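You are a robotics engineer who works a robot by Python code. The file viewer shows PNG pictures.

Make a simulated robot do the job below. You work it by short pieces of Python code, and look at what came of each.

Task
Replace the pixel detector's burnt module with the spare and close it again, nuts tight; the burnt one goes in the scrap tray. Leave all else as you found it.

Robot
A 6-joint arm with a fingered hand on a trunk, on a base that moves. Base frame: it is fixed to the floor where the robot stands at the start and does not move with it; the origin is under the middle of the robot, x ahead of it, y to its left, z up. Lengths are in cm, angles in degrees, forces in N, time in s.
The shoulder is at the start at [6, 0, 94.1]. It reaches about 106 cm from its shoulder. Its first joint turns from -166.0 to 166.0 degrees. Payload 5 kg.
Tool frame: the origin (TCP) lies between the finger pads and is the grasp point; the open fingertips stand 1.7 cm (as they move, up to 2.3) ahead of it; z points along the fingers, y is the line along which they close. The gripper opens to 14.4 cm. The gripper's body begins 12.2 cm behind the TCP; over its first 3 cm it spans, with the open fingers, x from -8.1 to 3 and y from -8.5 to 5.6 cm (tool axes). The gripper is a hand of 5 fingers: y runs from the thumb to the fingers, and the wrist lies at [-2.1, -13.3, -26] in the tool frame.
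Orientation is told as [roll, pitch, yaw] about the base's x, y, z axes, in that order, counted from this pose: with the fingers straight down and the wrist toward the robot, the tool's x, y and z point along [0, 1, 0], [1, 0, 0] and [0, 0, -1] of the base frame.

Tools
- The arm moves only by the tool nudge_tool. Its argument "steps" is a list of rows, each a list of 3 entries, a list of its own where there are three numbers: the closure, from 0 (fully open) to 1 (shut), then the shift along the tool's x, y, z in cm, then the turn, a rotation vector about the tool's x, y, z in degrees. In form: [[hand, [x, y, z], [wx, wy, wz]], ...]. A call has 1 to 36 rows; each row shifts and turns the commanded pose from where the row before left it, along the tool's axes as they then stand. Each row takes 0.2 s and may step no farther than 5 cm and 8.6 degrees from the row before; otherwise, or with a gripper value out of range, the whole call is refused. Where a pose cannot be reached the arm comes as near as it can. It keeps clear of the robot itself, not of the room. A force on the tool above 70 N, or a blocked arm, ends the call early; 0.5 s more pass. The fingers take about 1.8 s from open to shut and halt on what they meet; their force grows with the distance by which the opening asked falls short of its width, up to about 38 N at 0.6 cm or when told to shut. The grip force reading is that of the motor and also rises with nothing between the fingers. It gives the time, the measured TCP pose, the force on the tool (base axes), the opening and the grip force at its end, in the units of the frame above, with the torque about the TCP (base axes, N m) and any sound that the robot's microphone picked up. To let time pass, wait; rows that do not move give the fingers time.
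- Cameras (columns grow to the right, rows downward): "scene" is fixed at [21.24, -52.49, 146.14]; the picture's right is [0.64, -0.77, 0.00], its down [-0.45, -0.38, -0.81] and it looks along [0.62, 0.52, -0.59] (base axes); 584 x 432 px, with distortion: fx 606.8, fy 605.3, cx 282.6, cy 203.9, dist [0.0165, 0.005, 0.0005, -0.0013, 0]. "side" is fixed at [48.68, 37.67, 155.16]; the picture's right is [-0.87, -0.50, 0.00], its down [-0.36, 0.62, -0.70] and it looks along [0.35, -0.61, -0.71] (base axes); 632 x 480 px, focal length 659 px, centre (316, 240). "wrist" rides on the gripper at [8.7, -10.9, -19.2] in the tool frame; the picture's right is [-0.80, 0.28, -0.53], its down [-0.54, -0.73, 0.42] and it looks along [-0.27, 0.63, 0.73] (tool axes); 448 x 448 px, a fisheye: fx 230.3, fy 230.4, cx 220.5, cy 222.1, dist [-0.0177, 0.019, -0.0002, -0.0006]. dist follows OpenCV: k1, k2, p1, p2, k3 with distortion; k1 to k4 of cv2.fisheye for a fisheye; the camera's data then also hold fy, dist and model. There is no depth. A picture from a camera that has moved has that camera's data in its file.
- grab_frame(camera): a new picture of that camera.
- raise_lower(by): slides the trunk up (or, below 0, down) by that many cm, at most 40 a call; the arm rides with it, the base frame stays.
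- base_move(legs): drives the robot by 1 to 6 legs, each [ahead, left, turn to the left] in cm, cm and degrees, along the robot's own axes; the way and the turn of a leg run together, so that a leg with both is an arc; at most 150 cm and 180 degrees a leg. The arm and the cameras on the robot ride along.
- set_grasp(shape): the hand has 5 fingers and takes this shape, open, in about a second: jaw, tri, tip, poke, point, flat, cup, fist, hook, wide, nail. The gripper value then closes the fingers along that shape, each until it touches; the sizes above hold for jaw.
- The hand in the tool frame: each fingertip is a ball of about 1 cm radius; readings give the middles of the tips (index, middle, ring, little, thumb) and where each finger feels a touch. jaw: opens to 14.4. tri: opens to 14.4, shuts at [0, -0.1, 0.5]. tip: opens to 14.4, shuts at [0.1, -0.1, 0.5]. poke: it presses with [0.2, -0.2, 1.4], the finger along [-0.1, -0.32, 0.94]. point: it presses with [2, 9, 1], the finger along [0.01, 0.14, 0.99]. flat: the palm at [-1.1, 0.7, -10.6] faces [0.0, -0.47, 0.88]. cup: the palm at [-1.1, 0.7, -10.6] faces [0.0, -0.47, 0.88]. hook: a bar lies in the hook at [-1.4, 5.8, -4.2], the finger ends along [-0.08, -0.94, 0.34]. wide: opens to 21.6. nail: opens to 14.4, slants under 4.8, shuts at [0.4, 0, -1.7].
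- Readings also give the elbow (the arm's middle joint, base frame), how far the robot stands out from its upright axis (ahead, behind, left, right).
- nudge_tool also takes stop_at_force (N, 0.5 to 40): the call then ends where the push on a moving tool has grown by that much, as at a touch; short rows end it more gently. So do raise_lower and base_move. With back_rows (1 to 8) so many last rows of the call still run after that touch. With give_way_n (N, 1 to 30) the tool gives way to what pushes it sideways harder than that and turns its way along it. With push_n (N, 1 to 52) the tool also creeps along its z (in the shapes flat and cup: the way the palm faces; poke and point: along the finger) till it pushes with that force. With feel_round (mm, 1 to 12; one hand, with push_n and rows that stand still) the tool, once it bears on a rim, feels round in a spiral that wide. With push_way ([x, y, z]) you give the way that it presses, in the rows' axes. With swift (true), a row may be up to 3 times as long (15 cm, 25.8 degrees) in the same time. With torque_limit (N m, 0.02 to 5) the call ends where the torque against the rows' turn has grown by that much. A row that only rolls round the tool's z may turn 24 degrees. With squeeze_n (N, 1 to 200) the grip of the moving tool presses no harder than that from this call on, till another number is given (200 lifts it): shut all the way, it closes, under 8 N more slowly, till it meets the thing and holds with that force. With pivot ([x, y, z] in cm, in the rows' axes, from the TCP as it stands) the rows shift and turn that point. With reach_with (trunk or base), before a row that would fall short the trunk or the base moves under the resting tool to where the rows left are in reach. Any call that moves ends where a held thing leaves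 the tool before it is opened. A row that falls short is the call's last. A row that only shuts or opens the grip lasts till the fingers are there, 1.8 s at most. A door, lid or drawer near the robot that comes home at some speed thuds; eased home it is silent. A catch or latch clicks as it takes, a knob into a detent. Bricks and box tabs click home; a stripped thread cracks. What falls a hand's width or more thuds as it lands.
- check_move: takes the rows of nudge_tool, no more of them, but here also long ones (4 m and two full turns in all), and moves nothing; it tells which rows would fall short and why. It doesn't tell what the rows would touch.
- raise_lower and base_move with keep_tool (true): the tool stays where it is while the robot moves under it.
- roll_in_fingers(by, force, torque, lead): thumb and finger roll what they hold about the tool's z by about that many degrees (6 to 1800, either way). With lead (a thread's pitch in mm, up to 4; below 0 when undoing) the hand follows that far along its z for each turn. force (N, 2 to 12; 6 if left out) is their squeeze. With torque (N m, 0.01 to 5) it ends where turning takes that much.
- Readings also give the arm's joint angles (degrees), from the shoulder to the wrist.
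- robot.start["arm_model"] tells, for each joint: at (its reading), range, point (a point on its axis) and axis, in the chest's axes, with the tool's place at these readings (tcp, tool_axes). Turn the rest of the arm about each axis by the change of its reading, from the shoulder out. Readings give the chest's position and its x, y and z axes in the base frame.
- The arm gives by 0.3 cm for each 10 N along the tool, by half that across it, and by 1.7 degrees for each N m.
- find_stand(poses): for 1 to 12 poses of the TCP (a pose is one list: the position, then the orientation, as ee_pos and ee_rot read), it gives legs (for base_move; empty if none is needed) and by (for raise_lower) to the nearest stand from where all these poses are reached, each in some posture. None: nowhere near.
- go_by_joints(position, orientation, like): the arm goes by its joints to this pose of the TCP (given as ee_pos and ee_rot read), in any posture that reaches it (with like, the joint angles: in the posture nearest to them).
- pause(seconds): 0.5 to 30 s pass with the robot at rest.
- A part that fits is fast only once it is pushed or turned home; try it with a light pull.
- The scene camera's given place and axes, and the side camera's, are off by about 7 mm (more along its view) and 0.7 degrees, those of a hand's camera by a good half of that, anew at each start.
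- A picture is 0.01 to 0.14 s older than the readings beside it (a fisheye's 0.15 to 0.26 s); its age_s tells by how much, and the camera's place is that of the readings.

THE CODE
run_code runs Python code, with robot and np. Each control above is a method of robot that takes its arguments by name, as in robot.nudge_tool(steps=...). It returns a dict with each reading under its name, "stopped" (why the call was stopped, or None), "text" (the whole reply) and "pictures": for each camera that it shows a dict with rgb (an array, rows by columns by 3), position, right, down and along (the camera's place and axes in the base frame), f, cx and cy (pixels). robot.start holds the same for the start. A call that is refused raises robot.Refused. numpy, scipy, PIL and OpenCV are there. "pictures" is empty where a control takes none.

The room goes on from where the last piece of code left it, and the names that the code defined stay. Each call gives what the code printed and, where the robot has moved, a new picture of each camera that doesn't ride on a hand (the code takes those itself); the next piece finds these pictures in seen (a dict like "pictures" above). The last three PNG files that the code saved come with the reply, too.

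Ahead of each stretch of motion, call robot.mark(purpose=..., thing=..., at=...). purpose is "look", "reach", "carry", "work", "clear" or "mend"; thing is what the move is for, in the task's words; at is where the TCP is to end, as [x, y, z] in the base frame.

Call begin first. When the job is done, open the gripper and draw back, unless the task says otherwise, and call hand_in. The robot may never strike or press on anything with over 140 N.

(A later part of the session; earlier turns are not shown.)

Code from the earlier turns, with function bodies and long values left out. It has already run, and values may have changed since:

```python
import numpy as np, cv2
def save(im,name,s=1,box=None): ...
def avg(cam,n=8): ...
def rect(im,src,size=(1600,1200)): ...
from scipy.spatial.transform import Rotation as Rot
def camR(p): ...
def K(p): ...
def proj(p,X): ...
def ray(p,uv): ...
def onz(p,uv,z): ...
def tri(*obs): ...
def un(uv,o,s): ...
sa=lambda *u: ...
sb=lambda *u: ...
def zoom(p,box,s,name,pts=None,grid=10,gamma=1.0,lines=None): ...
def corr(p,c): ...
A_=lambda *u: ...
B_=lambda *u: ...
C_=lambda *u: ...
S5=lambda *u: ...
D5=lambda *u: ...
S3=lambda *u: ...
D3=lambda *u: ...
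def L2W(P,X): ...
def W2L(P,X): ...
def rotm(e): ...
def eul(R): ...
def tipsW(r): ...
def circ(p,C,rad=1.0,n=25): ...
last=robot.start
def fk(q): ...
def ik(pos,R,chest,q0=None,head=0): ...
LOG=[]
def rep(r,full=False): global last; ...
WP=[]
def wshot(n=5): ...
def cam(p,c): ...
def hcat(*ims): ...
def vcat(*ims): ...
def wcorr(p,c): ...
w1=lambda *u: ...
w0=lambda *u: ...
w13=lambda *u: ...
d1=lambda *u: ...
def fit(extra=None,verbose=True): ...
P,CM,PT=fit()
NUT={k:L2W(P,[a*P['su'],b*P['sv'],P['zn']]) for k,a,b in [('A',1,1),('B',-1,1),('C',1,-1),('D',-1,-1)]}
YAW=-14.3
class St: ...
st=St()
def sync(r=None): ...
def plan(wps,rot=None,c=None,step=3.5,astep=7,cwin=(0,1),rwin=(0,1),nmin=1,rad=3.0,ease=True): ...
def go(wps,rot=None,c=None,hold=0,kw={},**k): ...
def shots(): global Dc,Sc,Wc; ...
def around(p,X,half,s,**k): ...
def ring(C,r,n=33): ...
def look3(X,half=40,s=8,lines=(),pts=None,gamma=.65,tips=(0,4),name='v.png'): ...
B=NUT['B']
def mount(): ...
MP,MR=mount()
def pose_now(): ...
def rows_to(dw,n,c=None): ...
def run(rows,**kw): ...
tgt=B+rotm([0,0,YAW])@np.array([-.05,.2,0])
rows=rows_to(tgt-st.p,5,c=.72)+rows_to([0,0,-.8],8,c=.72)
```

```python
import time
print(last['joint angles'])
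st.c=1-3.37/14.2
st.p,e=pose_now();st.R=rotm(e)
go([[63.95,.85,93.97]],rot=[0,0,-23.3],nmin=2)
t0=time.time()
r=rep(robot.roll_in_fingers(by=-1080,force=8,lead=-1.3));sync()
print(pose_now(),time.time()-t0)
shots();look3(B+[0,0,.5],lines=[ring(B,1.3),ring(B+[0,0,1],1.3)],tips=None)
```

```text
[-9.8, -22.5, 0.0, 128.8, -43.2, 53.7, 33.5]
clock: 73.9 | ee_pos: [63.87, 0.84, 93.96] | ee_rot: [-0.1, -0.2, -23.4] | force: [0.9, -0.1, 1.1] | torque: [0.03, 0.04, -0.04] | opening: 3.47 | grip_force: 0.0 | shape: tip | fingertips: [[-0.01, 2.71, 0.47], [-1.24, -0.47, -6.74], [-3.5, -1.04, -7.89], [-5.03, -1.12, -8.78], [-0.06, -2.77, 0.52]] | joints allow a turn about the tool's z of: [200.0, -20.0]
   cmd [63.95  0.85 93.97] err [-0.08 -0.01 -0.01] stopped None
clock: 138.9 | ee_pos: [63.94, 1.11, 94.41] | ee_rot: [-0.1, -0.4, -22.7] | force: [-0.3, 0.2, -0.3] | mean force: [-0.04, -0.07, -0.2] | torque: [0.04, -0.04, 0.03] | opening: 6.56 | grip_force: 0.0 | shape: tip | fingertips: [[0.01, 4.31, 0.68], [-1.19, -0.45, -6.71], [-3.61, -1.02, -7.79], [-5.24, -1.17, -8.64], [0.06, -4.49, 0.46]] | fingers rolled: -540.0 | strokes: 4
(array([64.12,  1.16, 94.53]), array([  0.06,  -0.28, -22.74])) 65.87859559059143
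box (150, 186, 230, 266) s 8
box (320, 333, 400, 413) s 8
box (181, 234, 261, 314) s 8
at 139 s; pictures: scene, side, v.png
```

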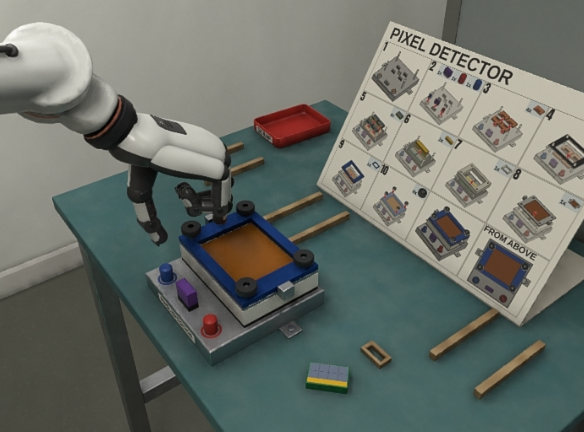

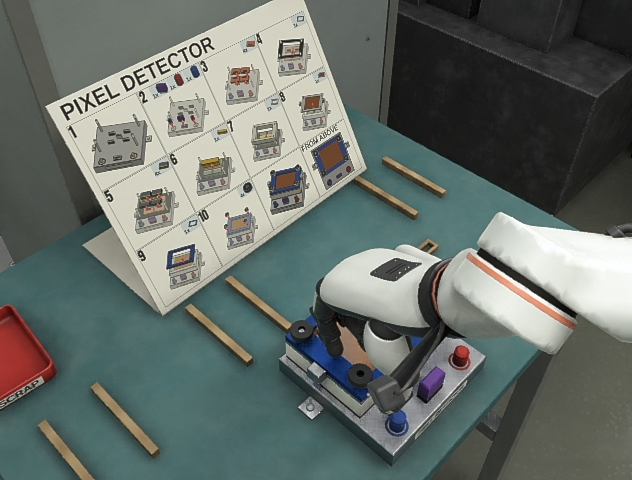

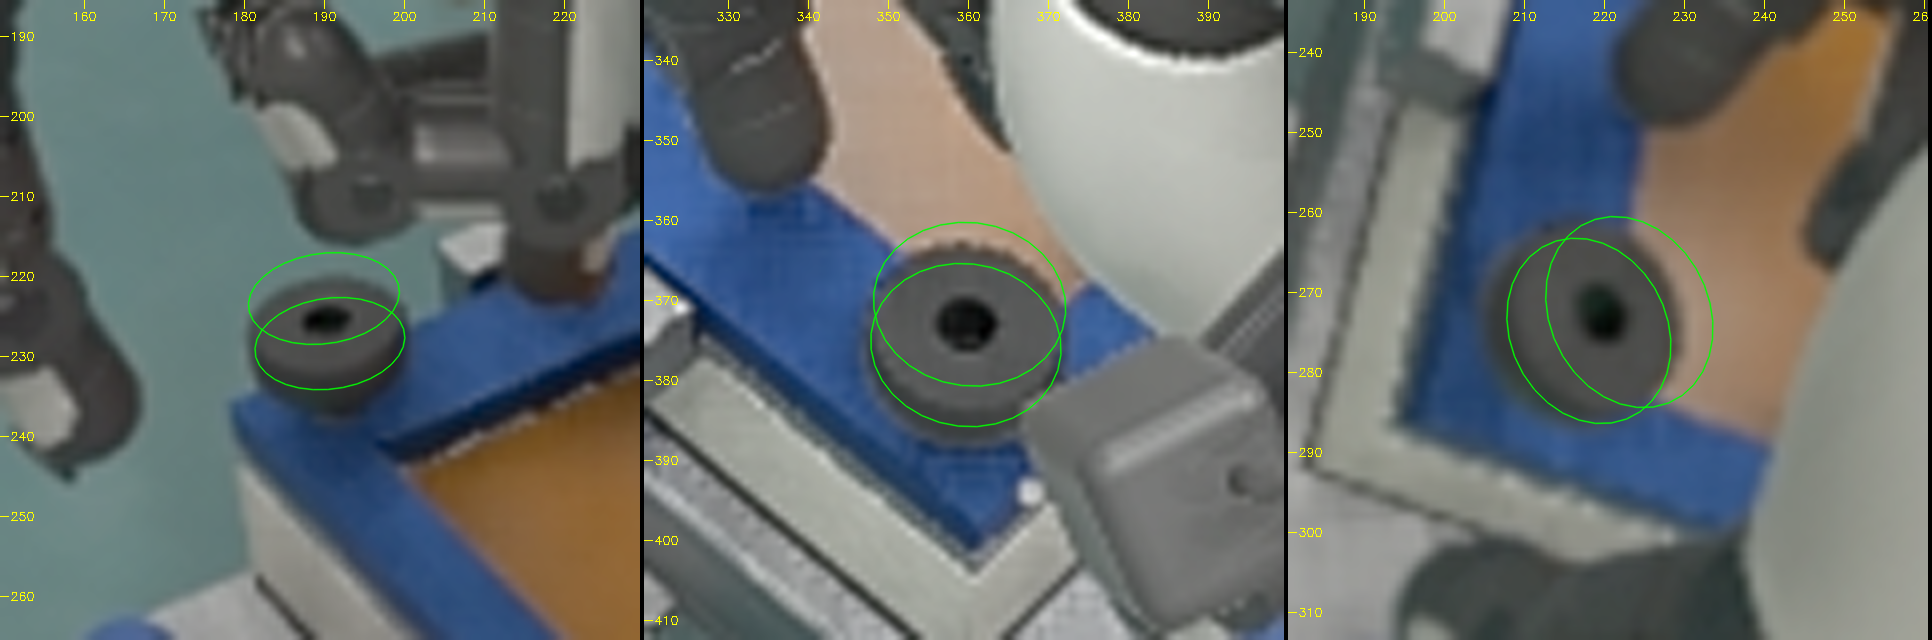

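```python
print(last['text'])
print(robot.check_move(steps=[[.7,[0,0,0],[0,0,-10]]]*12)['text'])
print(robot.check_move(steps=[[.7,[0,0,0],[0,0,20]]]*12)['text'])
CH=np.array(last['chest position'])
for k,X in NUT.items():
    print(k);q=np.array(last['joint angles'])
    for y in range(90,-240,-30):
        q,e=ik(X+[0,0,.6],rotm([0,0,y]),CH,q);print('  ',y,q,round(e,2))
```

```text
clock: 138.9
ee_pos: [63.94, 1.11, 94.41]
ee_rot: [-0.1, -0.4, -22.7]
force: [-0.3, 0.2, -0.3]
mean force: [-0.04, -0.07, -0.2]
torque: [0.04, -0.04, 0.03]
opening: 6.56
grip_force: 0.0
shape: tip
fingertips: [[0.01, 4.31, 0.68], [-1.19, -0.45, -6.71], [-3.61, -1.02, -7.79], [-5.24, -1.17, -8.64], [0.06, -4.49, 0.46]]
joint angles: [-8.5, -23.4, 0.0, 129.6, -40.4, 51.2, 32.2]
elbow: [10.85, -1.78, 128.1]
trunk travel left (down, up): [-35.0, 24.0]
robot x, y, heading: [15.19, 0.04, -0.1]
stands out: [56.4, 31.9, 31.9, 31.9]
chest position: [15.05, 0.08, 94.13]
chest axes: [[1.0, -0.0015, -0.0002], [0.0015, 1.0, -0.0004], [0.0002, 0.0004, 1.0]]
fingers rolled: -540.0
strokes: 4
every row is in reach
fingertips at the last pose, as now bent (base frame): [[63.5, 5.4, 93.8], [65.3, 0.9, 101.2], [67.7, 0.7, 102.3], [69.3, 0.7, 103.2], [64.6, -3.3, 94.1]]
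would fall short: row 11, 12 (row 11: joint 6 at its end (1 is at the shoulder); short by 0.2 cm and 14.0 degrees; another posture of the arm reaches the last pose; with reach_with the robot looks for a place from which the rows are in reach)
fingertips at the last pose, as now bent (base frame): [[63.5, 5.4, 93.8], [65.3, 0.9, 101.2], [67.7, 0.7, 102.3], [69.3, 0.7, 103.2], [64.6, -3.3, 94.1]]
A
   90 [  15.28   18.69    0.     85.47    1.84  106.15 -144.22] 0.0
   60 [  16.61    7.63    0.     99.76   16.05   80.67 -113.21] 0.0
   30 [ 13.49  -2.67   0.   111.45  19.02  55.9  -76.27] 0.0
   0 [  5.21  -8.88   0.   117.72  -4.8   39.95 -19.03] 0.0
   -30 [ -5.05  -7.71   0.   116.6  -43.48  50.77  38.69] 0.0
   -60 [-11.92   0.11   0.   108.47 -60.74  76.03  65.89] 0.0
   -90 [-13.57  10.92   0.    95.72 -67.76 102.11  78.93] 0.0
   -120 [-11.25  21.77   0.    81.22 -73.07 127.63  86.01] 0.0
   -150 [ -6.54  30.71   0.    68.11 -80.56 153.97  89.06] 0.0
   -180 [ -0.7   33.46   0.    63.64 -73.96 164.   106.44] 0.72
   -210 [  5.51  34.76   0.    61.84 -53.97 159.57 137.32] 0.0
B
   90 [  15.48    4.26    0.    103.77    3.9   101.98 -144.68] 0.0
   60 [  17.14   -6.65    0.    115.54   16.81   79.62 -114.27] 0.0
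   30 [ 13.27 -17.5    0.   125.42  18.3   56.62 -75.62] 0.0
   0 [  2.46 -24.03   0.   130.52  -8.57  42.49 -14.94] 0.0
   -30 [-10.61 -21.85   0.   128.9  -46.77  55.89  42.19] 0.0
   -60 [-18.23 -12.6    0.   121.2  -62.44  80.75  69.26] 0.0
   -90 [-19.17  -1.35   0.   110.07 -67.39 104.01  83.63] 0.0
   -120 [-15.74   8.76   0.    98.4  -68.95 124.69  93.68] 0.0
   -150 [ -9.94  16.14   0.    88.94 -67.95 141.73 104.15] 0.0
   -180 [ -3.03  19.62   0.    84.21 -59.09 149.07 122.16] 0.0
   -210 [  4.09  18.53   0.    85.71 -38.2  140.51 152.31] 0.0
C
   90 [  29.37   22.03    0.     80.82   -8.36  118.72 -161.42] 0.0
   60 [  32.47   11.64    0.     94.78    9.71   93.76 -130.06] 0.0
   30 [ 31.92   0.64   0.   107.87  19.58  68.73 -97.68] 0.0
   0 [ 26.15  -8.3    0.   117.15  12.43  46.18 -52.76] 0.0
   -30 [ 15.94 -11.3    0.   120.   -25.27  41.83  12.23] 0.0
   -60 [  6.49  -6.52   0.   115.41 -54.    62.45  54.64] 0.0
   -90 [  2.07   3.25   0.   104.94 -64.67  88.51  73.61] 0.0
   -120 [  2.58  14.3    0.    91.36 -69.83 113.73  83.68] 0.0
   -150 [  6.31  24.26   0.    77.65 -74.79 138.34  89.71] 0.0
   -180 [ 11.82  31.3    0.    67.18 -80.95 162.52  93.87] 0.0
   -210 [ 18.05  32.88   0.    64.69 -66.21 164.   119.2 ] 0.21
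D
   90 [  32.11    7.96    0.     99.36   -7.49  115.07 -164.02] 0.0
   60 [  36.23   -1.75    0.    110.47    9.23   94.25 -134.59] 0.0
   30 [  36.29  -13.08    0.    121.6    19.03   71.88 -102.48] 0.0
   0 [ 29.69 -23.21   0.   129.91  12.63  50.19 -57.14] 0.0
   -30 [ 16.48 -26.99   0.   132.62 -24.76  45.19   9.28] 0.0
   -60 [  4.23 -21.51   0.   128.63 -54.8   65.73  54.39] 0.0
   -90 [ -0.86 -10.78   0.   119.53 -65.08  90.19  75.55] 0.0
   -120 [  0.21   0.37   0.   108.18 -68.05 111.92  88.08] 0.0
   -150 [  4.88   9.57   0.    97.39 -68.31 130.78  98.2 ] 0.0
   -180 [ 11.4   15.54   0.    89.73 -64.62 144.35 110.95] 0.0
   -210 [ 18.67  17.35   0.    87.3  -51.03 145.68 133.5 ] 0.0
at 139 s; pictures: scene, side
```

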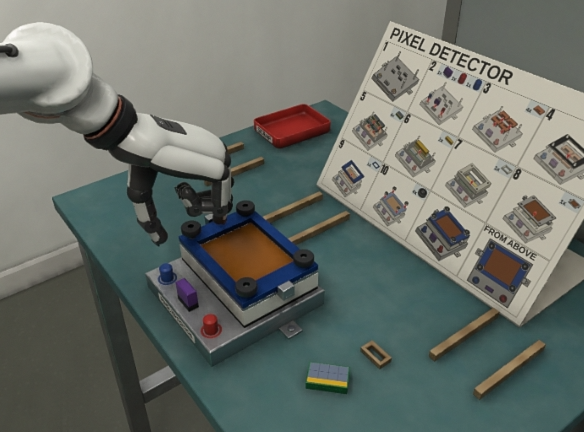

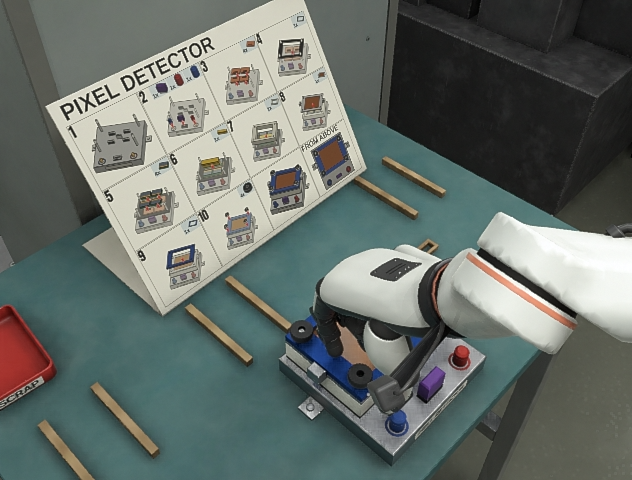

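```python
PITCH=.15
def yaw_now(): return eul(st.R)[2]
def turn_rows(dyaw,dz,c,rate,dxy=(0,0),R=None,ramp=True):
    """roll about the vertical by dyaw (world sign), rising dz; c scalar"""
    n=max(1,int(np.ceil(abs(dyaw)/rate)))
    w=np.ones(n+(1 if ramp and n>2 else 0))
    if ramp and n>2: w[0]=w[-1]=.5
    w/=w.sum();rows=[];R=st.R if R is None else R
    for f in w:
        d=R.T@np.array([dxy[0]*f,dxy[1]*f,dz*f]);rv=[0,0,float(-dyaw*f)]
        rows.append([float(c),[float(v) for v in d],rv]);R=R@Rot.from_rotvec(np.radians(rv)).as_matrix()
    return rows,R
Z=[0,0,0]
def still(c,n=1): return [[float(c),Z,Z]]*n
st.c=1-6.56/14.2
go([[63.95,.88,94.07]],rot=[0,0,-22.7],c=.74,nmin=3)
rows=still(1)+turn_rows(60+22.7,PITCH*83/360+.12,1,12)[0]+still(1,3)
r=run(rows,squeeze_n=8);print(pose_now())
shots();look3(B+[0,0,.5],lines=[ring(B,1.3),ring(B+[0,0,1],1.3)],tips=None)
```

```text
clock: 140.1 | ee_pos: [63.97, 0.95, 94.17] | ee_rot: [0.0, -0.1, -22.6] | force: [0.1, -0.2, -1.5] | torque: [-0.03, 0.02, -0.02] | opening: 4.2 | grip_force: 2.2 | shape: tip | fingertips: [[0.12, 2.95, 0.59], [-1.19, -0.45, -6.71], [-3.56, -1.05, -7.91], [-5.21, -1.26, -8.8], [0.07, -3.27, 0.4]] | joints allow a turn about the tool's z of: [200.0, -20.0]
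   cmd [63.95  0.88 94.07] err [0.02 0.07 0.1 ] stopped None
clock: 143.3 | ee_pos: [64.13, 0.87, 94.14] | ee_rot: [-0.1, -0.1, 60.1] | force: [1.7, 1.4, -3.4] | mean force: [1.61, 2.11, -2.57] | torque: [0.01, 0.0, -0.07] | opening: 2.39 | grip_force: 7.8 | shape: tip | fingertips: [[0.09, 2.15, 0.67], [-1.25, -0.31, -8.29], [-3.49, -0.52, -9.3], [-5.14, -0.68, -9.99], [0.12, -2.24, 0.33]] | touch: [[0.16, 1.36, 0.59], -, -, -, [-0.04, -1.3, 0.37]] | joints allow a turn about the tool's z of: [280.0, -50.0]
   cmd [63.95  0.88 94.22] err [ 0.18 -0.01 -0.08] stopped None
(array([64.14,  0.8 , 94.2 ]), array([ 0.08,  0.  , 60.11]))
box (150, 186, 230, 266) s 8
box (320, 333, 400, 413) s 8
box (178, 230, 258, 310) s 8
at 143 s; pictures: scene, side, v.png
```

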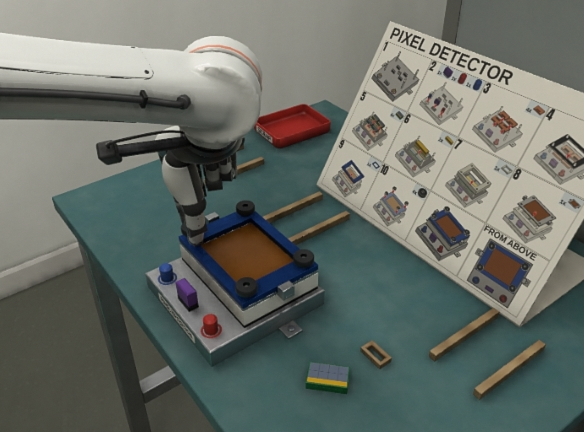

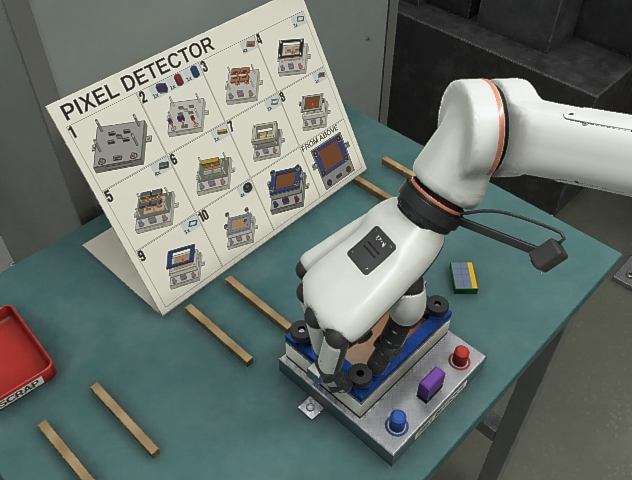

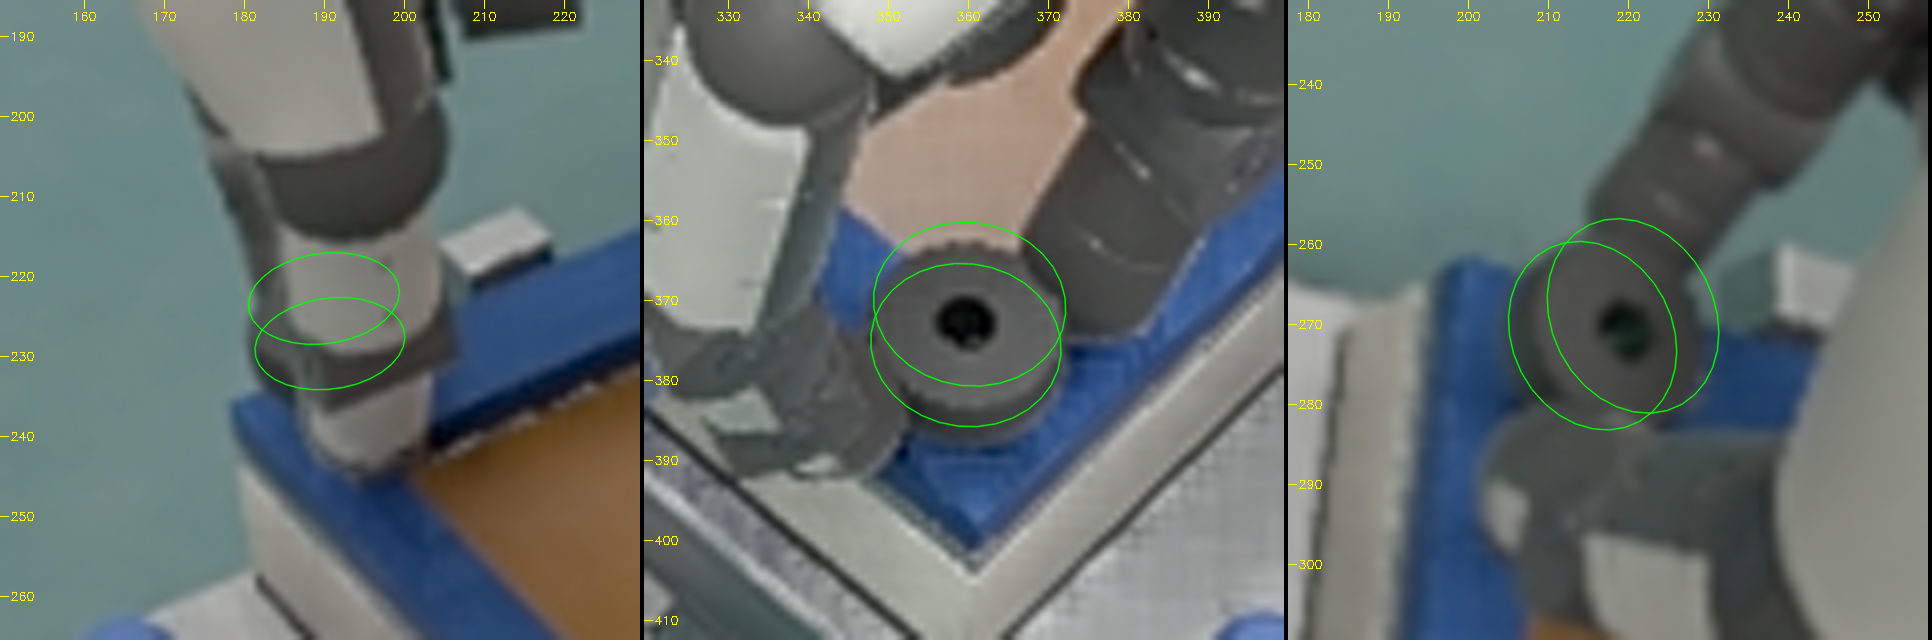

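```python
Y0,Y1=-120,60
def quiet(r):
    global last
    last=r;LOG.append({k:v for k,v in r.items() if k!='pictures'})
def runq(rows,**kw):
    r=robot.nudge_tool(steps=rows,**kw);quiet(r);st.c=rows[-1][0]
    if r['stopped'] or 'push_n' in kw or 'give_way_n' in kw: sync(r)
    else:
        for c,d,w in rows: st.p=st.p+st.R@np.array(d);st.R=st.R@Rot.from_rotvec(np.radians(w)).as_matrix()
    print('t',r['clock'],'p',r['ee_pos'],r['ee_rot'],'F',r.get('mean force',r['force']),'Tz',r['torque'][2],'op',r['opening'],'g',r['grip_force'],'touch',r.get('touch'),[l for l in r['text'].split('\n') if 'sound' in l or 'heard' in l],r['stopped'] or '')
    return r
def undo_stroke(first=False,extra=.12):
    rows=[];R=st.R
    if not first:
        a,R=turn_rows(Y0-yaw_now(),-extra,.73,22);rows=still(.73)+a
        dy=Y1-Y0
    else: dy=Y1-yaw_now()
    b,R=turn_rows(dy,PITCH*dy/360+extra,1,13,R=R)
    return runq(rows+still(1)+b+still(1,3),squeeze_n=8)
for i in range(4):
    r=undo_stroke()
    if r['stopped'] or r['mean force'][2]>-1.0: break
shots();look3(B+[0,0,.5],lines=[ring(B,1.3),ring(B+[0,0,1],1.3)],tips=None)
```

```text
t 152.2 p [64.09, 1.04, 94.1] [-0.1, 0.2, 60.3] F [-1.96, 5.1, 0.76] Tz 0.0 op 1.73 g 8.3 touch [[0.17, 1.29, 0.55], None, None, None, [0.04, -1.34, 0.38]] [] 
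box (150, 186, 230, 266) s 8
box (320, 333, 400, 413) s 8
box (180, 233, 260, 313) s 8
at 152 s; pictures: scene, side, v.png
```

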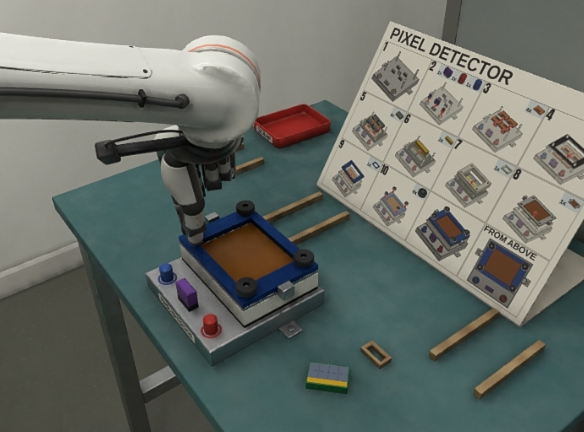

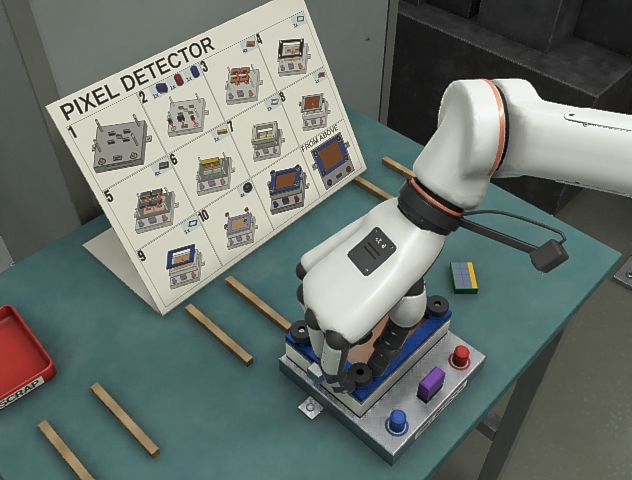

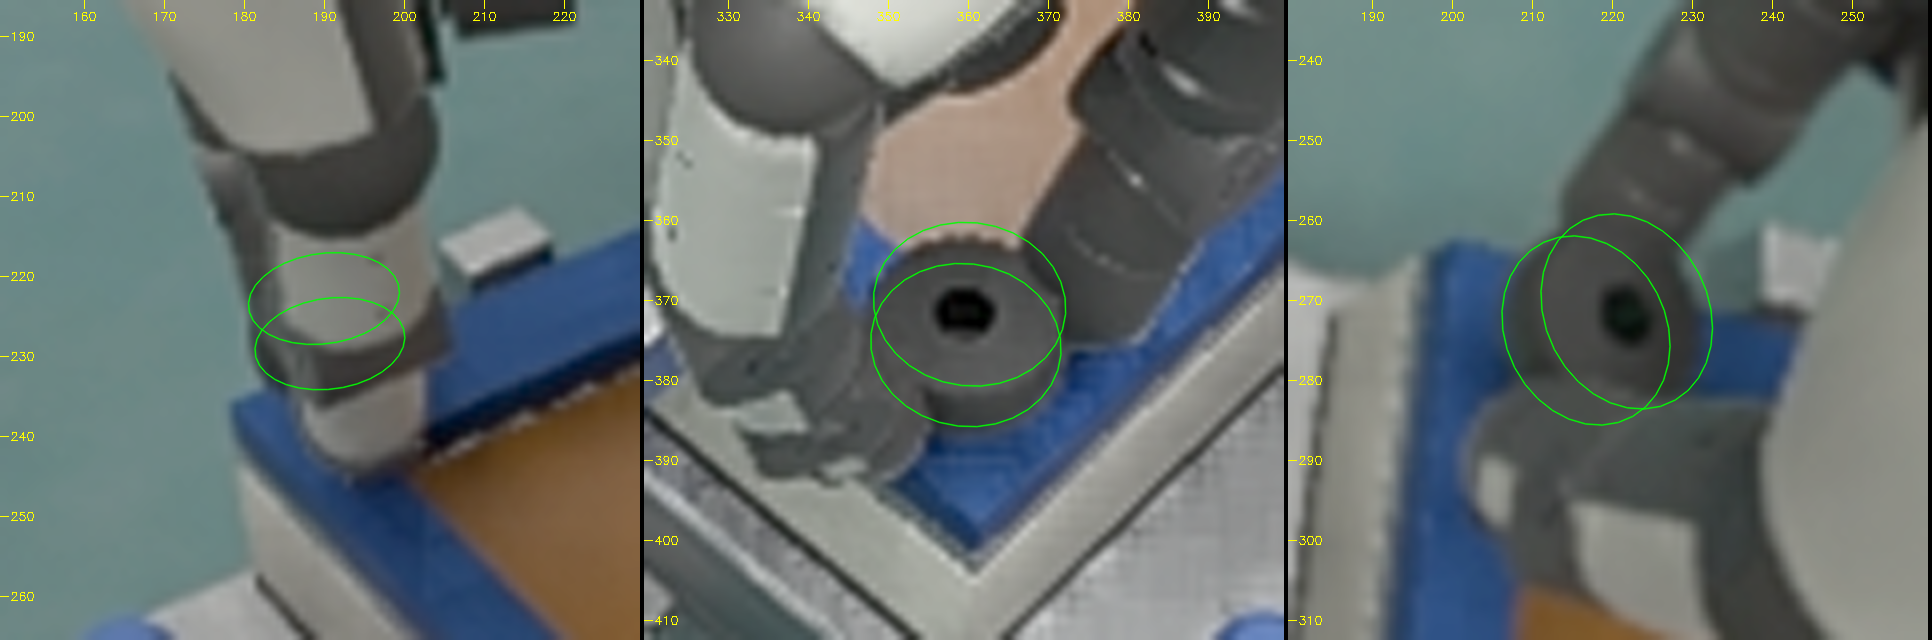

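```python
print(last['fingertips'])
rows=rows_to([-.03,.08,.15],1)+rows_to([0,0,.45],3)+rows_to([0,0,1.4],3)+still(1,2)
r=runq(rows,stop_at_force=7);print(r['fingertips'])
shots();look3(B+[0,0,1.5],lines=[ring(B,1.3)],tips=None)
```

```text
[[0.15, 1.77, 0.61], [-1.25, -0.31, -8.29], [-3.6, -0.62, -9.26], [-5.25, -0.83, -9.95], [-0.03, -2.05, 0.44]]
t 154.5 p [64.13, 0.96, 96.24] [0.0, 0.1, 60.1] F [-0.22, -0.14, -0.17] Tz -0.04 op 1.72 g 7.5 touch [[0.18, 1.26, 0.66], None, None, None, [-0.02, -1.4, 0.43]] [] 
[[0.24, 1.68, 0.55], [-1.25, -0.31, -8.29], [-3.6, -0.62, -9.26], [-5.25, -0.83, -9.95], [0.05, -2.19, 0.44]]
box (150, 180, 230, 260) s 8
box (320, 328, 400, 408) s 8
box (174, 235, 254, 315) s 8
at 155 s; pictures: scene, side, v.png
```

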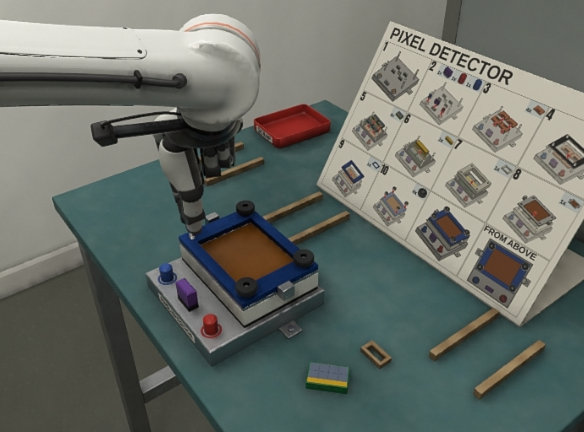

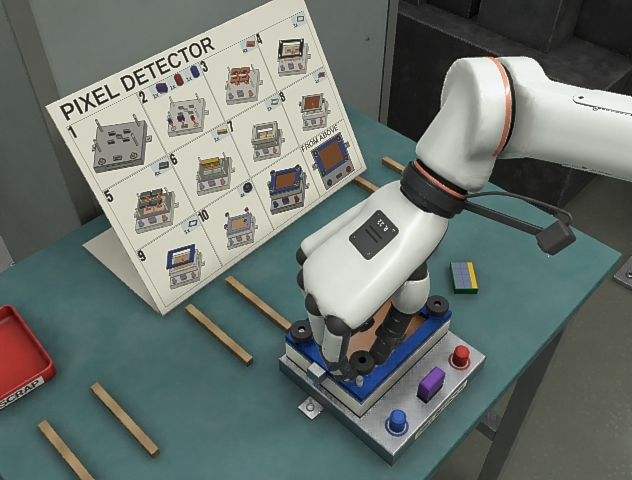

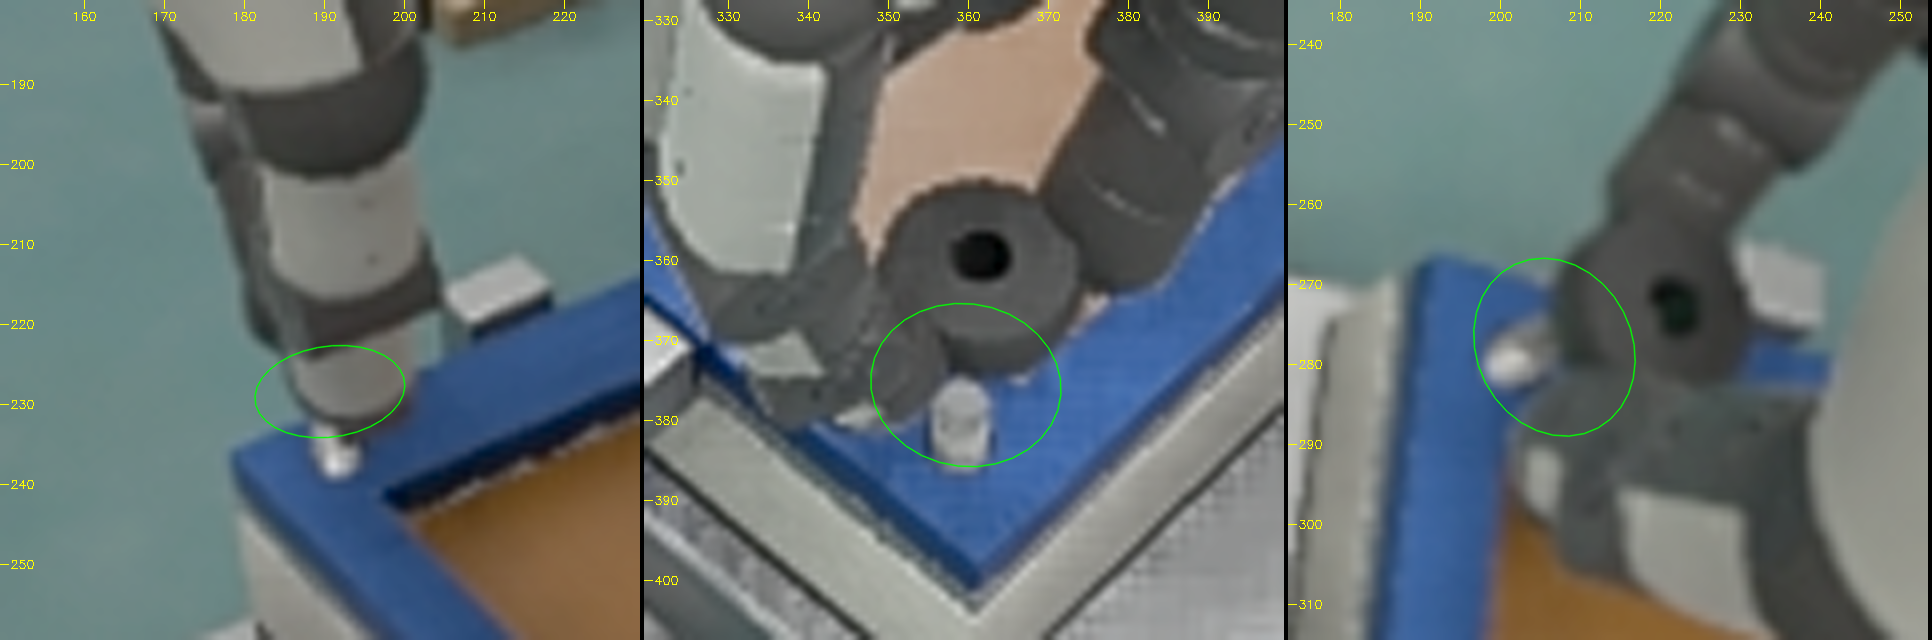

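```python
def Lw(u,v,z): return L2W(P,[u,v,z])
PARK={'B':Lw(-5,19.5,0),'A':Lw(1.5,19.5,0),'C':Lw(15,-11,0),'D':Lw(15,-4,0)}
def up(X,z): return np.array([X[0],X[1],z])
def goq(wps,rot=None,c=None,hold=0,kw={},tail=None,**k):
    rows,(p,R,c1)=plan(wps,rot,c,**k);rows+=still(c1,hold)
    if tail: rows+=tail(R,c1)
    assert len(rows)<=36,len(rows)
    return runq(rows,**kw)
st.p=np.array(last['ee_pos'])
X=PARK['B']
robot.mark(purpose='carry',thing='near left nut',at=[float(v) for v in up(X,86.9)])
goq([up(st.p,98),up(X,98),up(X,87.8)],rot=[0,0,-20],rwin=(.05,.8),step=3.5,astep=8)
r=runq(rows_to([0,0,-.45],3)+rows_to([0,0,-1.1],11),stop_at_force=2.5);print(r['fingertips'])
shots();look3(up(X,86),lines=[ring(up(X,P['zt']+1.5),1.3)],tips=None)
```

```text
t 158.4 p [66.25, 13.19, 87.71] [0.0, 0.3, -19.7] F [-0.1, -0.6, -0.9] Tz 0.02 op 1.74 g 8.2 touch [[0.22, 1.19, 0.53], None, None, None, [0.05, -1.41, 0.36]] [] 
t 161.1 p [66.34, 13.18, 86.86] [0.0, 0.2, -19.7] F [0.0, 0.3, 0.5] Tz -0.02 op 1.62 g 8.4 touch [[0.21, 1.31, 0.65], None, None, None, [0.05, -1.31, 0.36]] [] stopped in row 11: the force on the tool changed by as much as was asked; the commanded pose now lies on the row's line, as far along as the tool got
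[[0.06, 1.76, 0.61], [-1.25, -0.31, -8.29], [-3.6, -0.62, -9.26], [-5.25, -0.83, -9.95], [0.08, -2.28, 0.38]]
box (115, 188, 195, 268) s 8
box (243, 400, 323, 480) s 8
box (177, 229, 257, 309) s 8
at 161 s; pictures: scene, side, v.png
```

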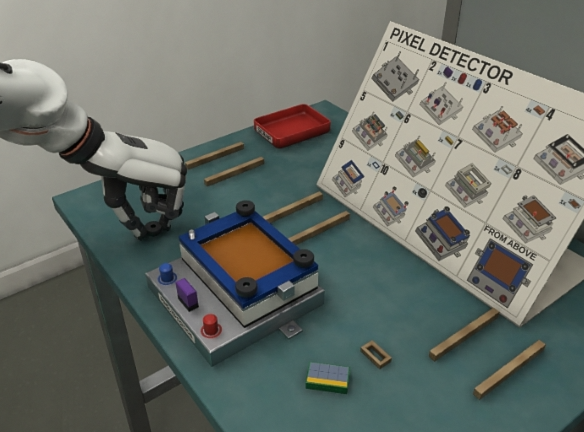

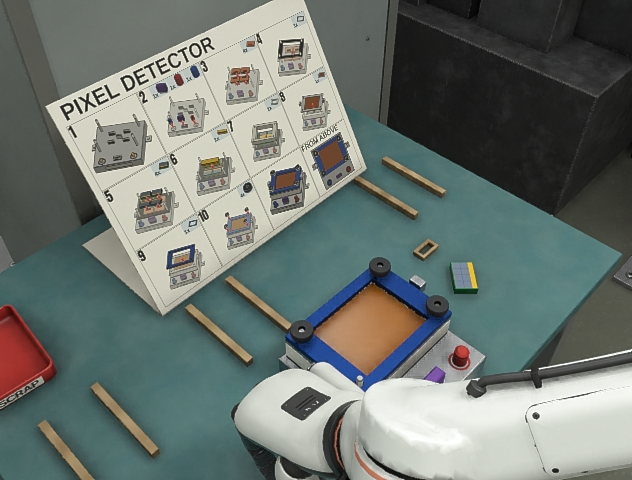

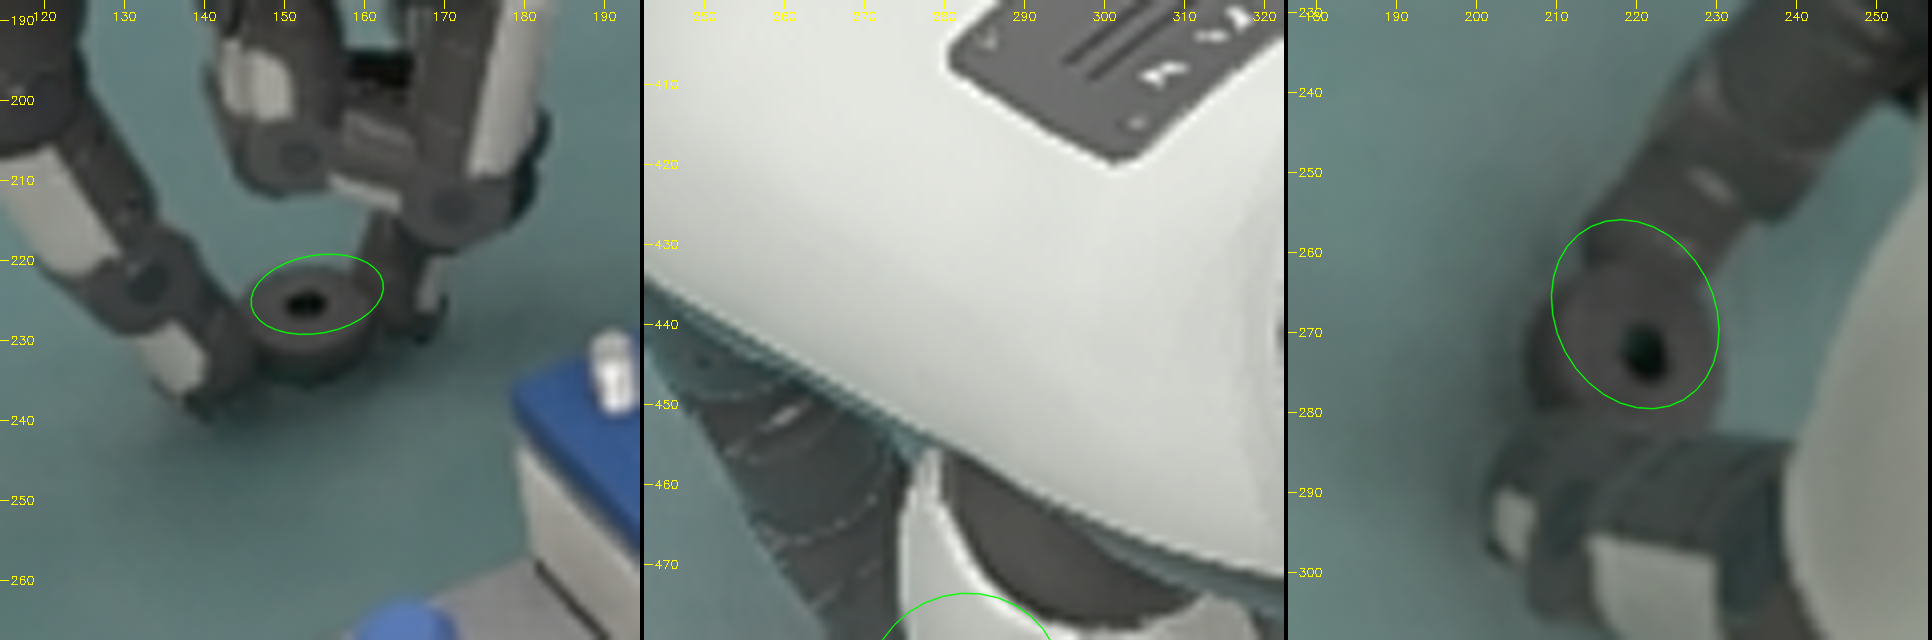

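```python
def to_nut(k,name,zt=93.87):
    X=NUT[k]
    robot.mark(purpose='clear',thing='the nut on the bench',at=[float(v) for v in up(st.p,90)])
    runq(still(.72),squeeze_n=8)
    robot.mark(purpose='reach',thing=name,at=[float(v) for v in up(X,zt)])
    goq([up(st.p,98),up(X,98),up(X,95.0)],rot=[0,0,Y0],rwin=(.2,.9),step=3.5,astep=8.3)
    e=np.array(last['ee_pos'])-st.p
    d=up(X,zt)-np.array(last['ee_pos'])
    runq(rows_to(d*.75,3)+rows_to(d*.25,3),stop_at_force=4)
to_nut('A','far left nut')
shots();look3(NUT['A'],lines=[ring(NUT['A'],1.3)])
```

```text
t 162.6 p [66.35, 13.18, 86.83] [0.0, 0.3, -19.7] F [-0.06, -0.01, 0.32] Tz 0.04 op 4.27 g 0.1 touch None [] 
t 168.3 p [72.73, -1.38, 94.99] [0.4, -0.1, -120.3] F [-0.9, 0.6, -0.4] Tz 0.0 op 4.21 g 0.0 touch None [] 
t 169.8 p [72.62, -1.38, 93.93] [0.3, -0.2, -120.3] F [-0.4, -0.5, 0.2] Tz 0.01 op 4.21 g 0.2 touch None [] 
box (205, 165, 285, 245) s 8
box (261, 289, 341, 369) s 8
box (179, 231, 259, 311) s 8
at 170 s; pictures: scene, side, v.png
```

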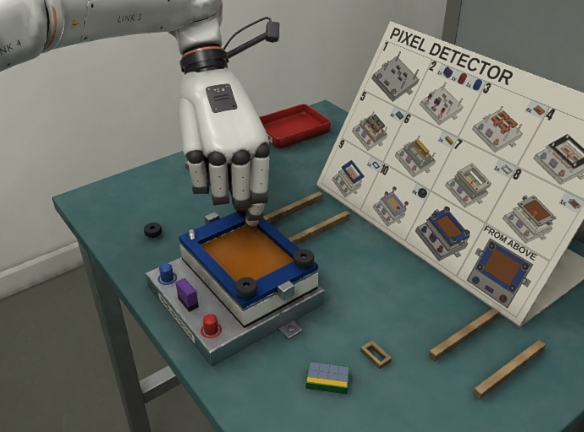

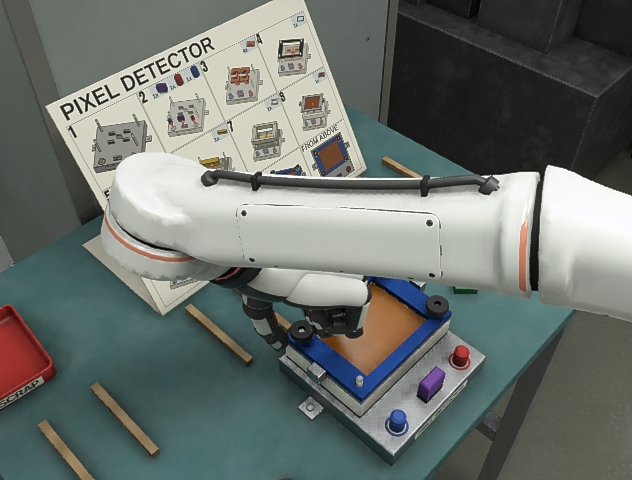

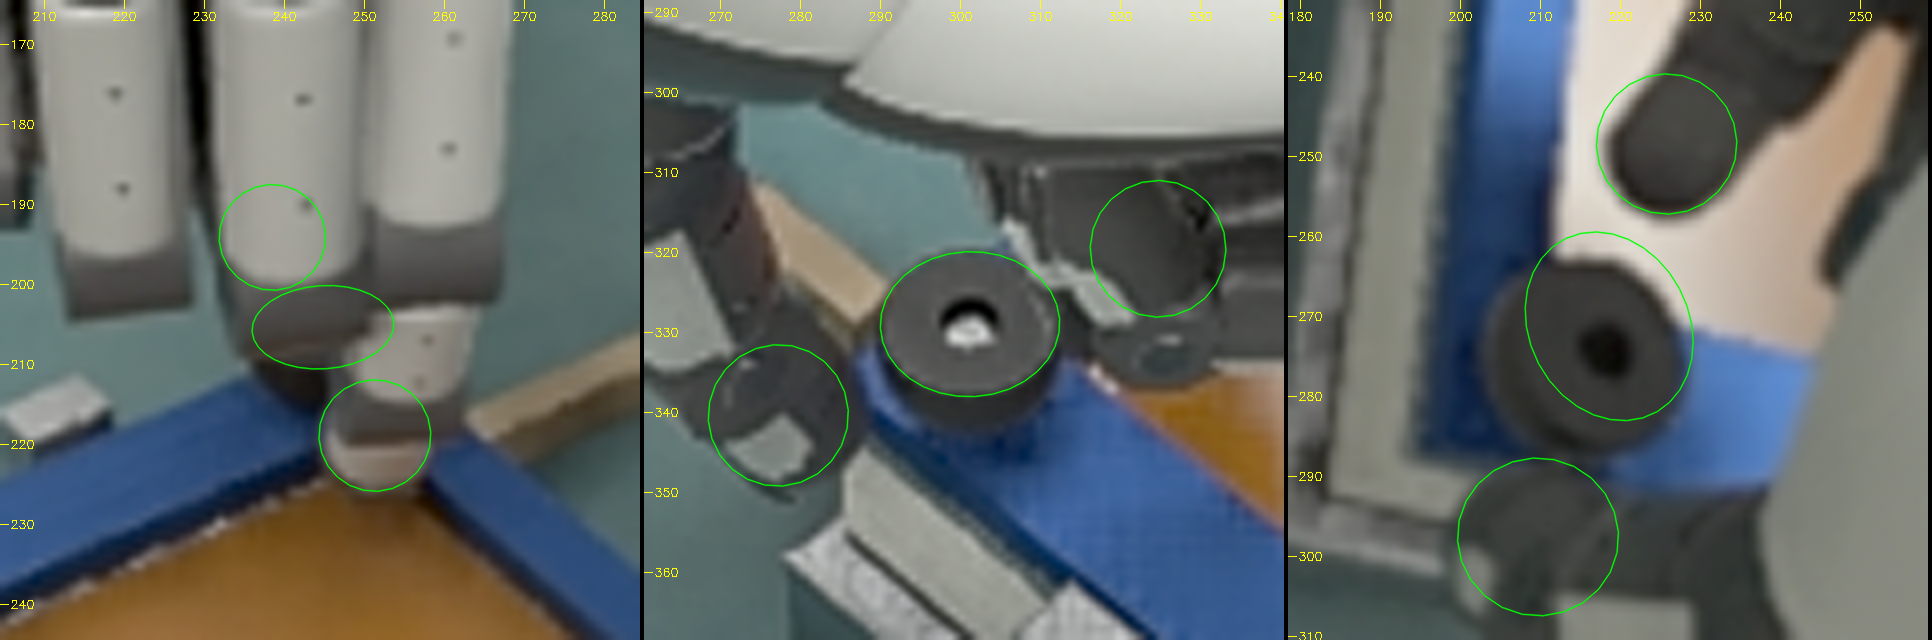

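```python
def rectL(hu,hv,z,c=(0,0),n=8):
    cs=np.array([[hu,hv],[hu,-hv],[-hu,-hv],[-hu,hv],[hu,hv]])+c
    pts=np.vstack([np.linspace(cs[i],cs[i+1],n) for i in range(4)])
    return L2W(P,np.c_[pts,np.full(len(pts),z)])
def model_lines(): return [rectL(P['fu'],P['fv'],P['zb']),rectL(P['iu'],P['iv'],P['zb'])]+[ring(X,1.3) for X in NUT.values()]
for i,nm in zip((3,7,11),'abc'):
    zoom(wcorr(WP[i],CM['wc']),(120,170,320,400),5,nm+'.png',lines=model_lines(),pts=[PT['blue'],PT['red']],gamma=.65)
```

```text
at 170 s; pictures: a.png, b.png, c.png
```

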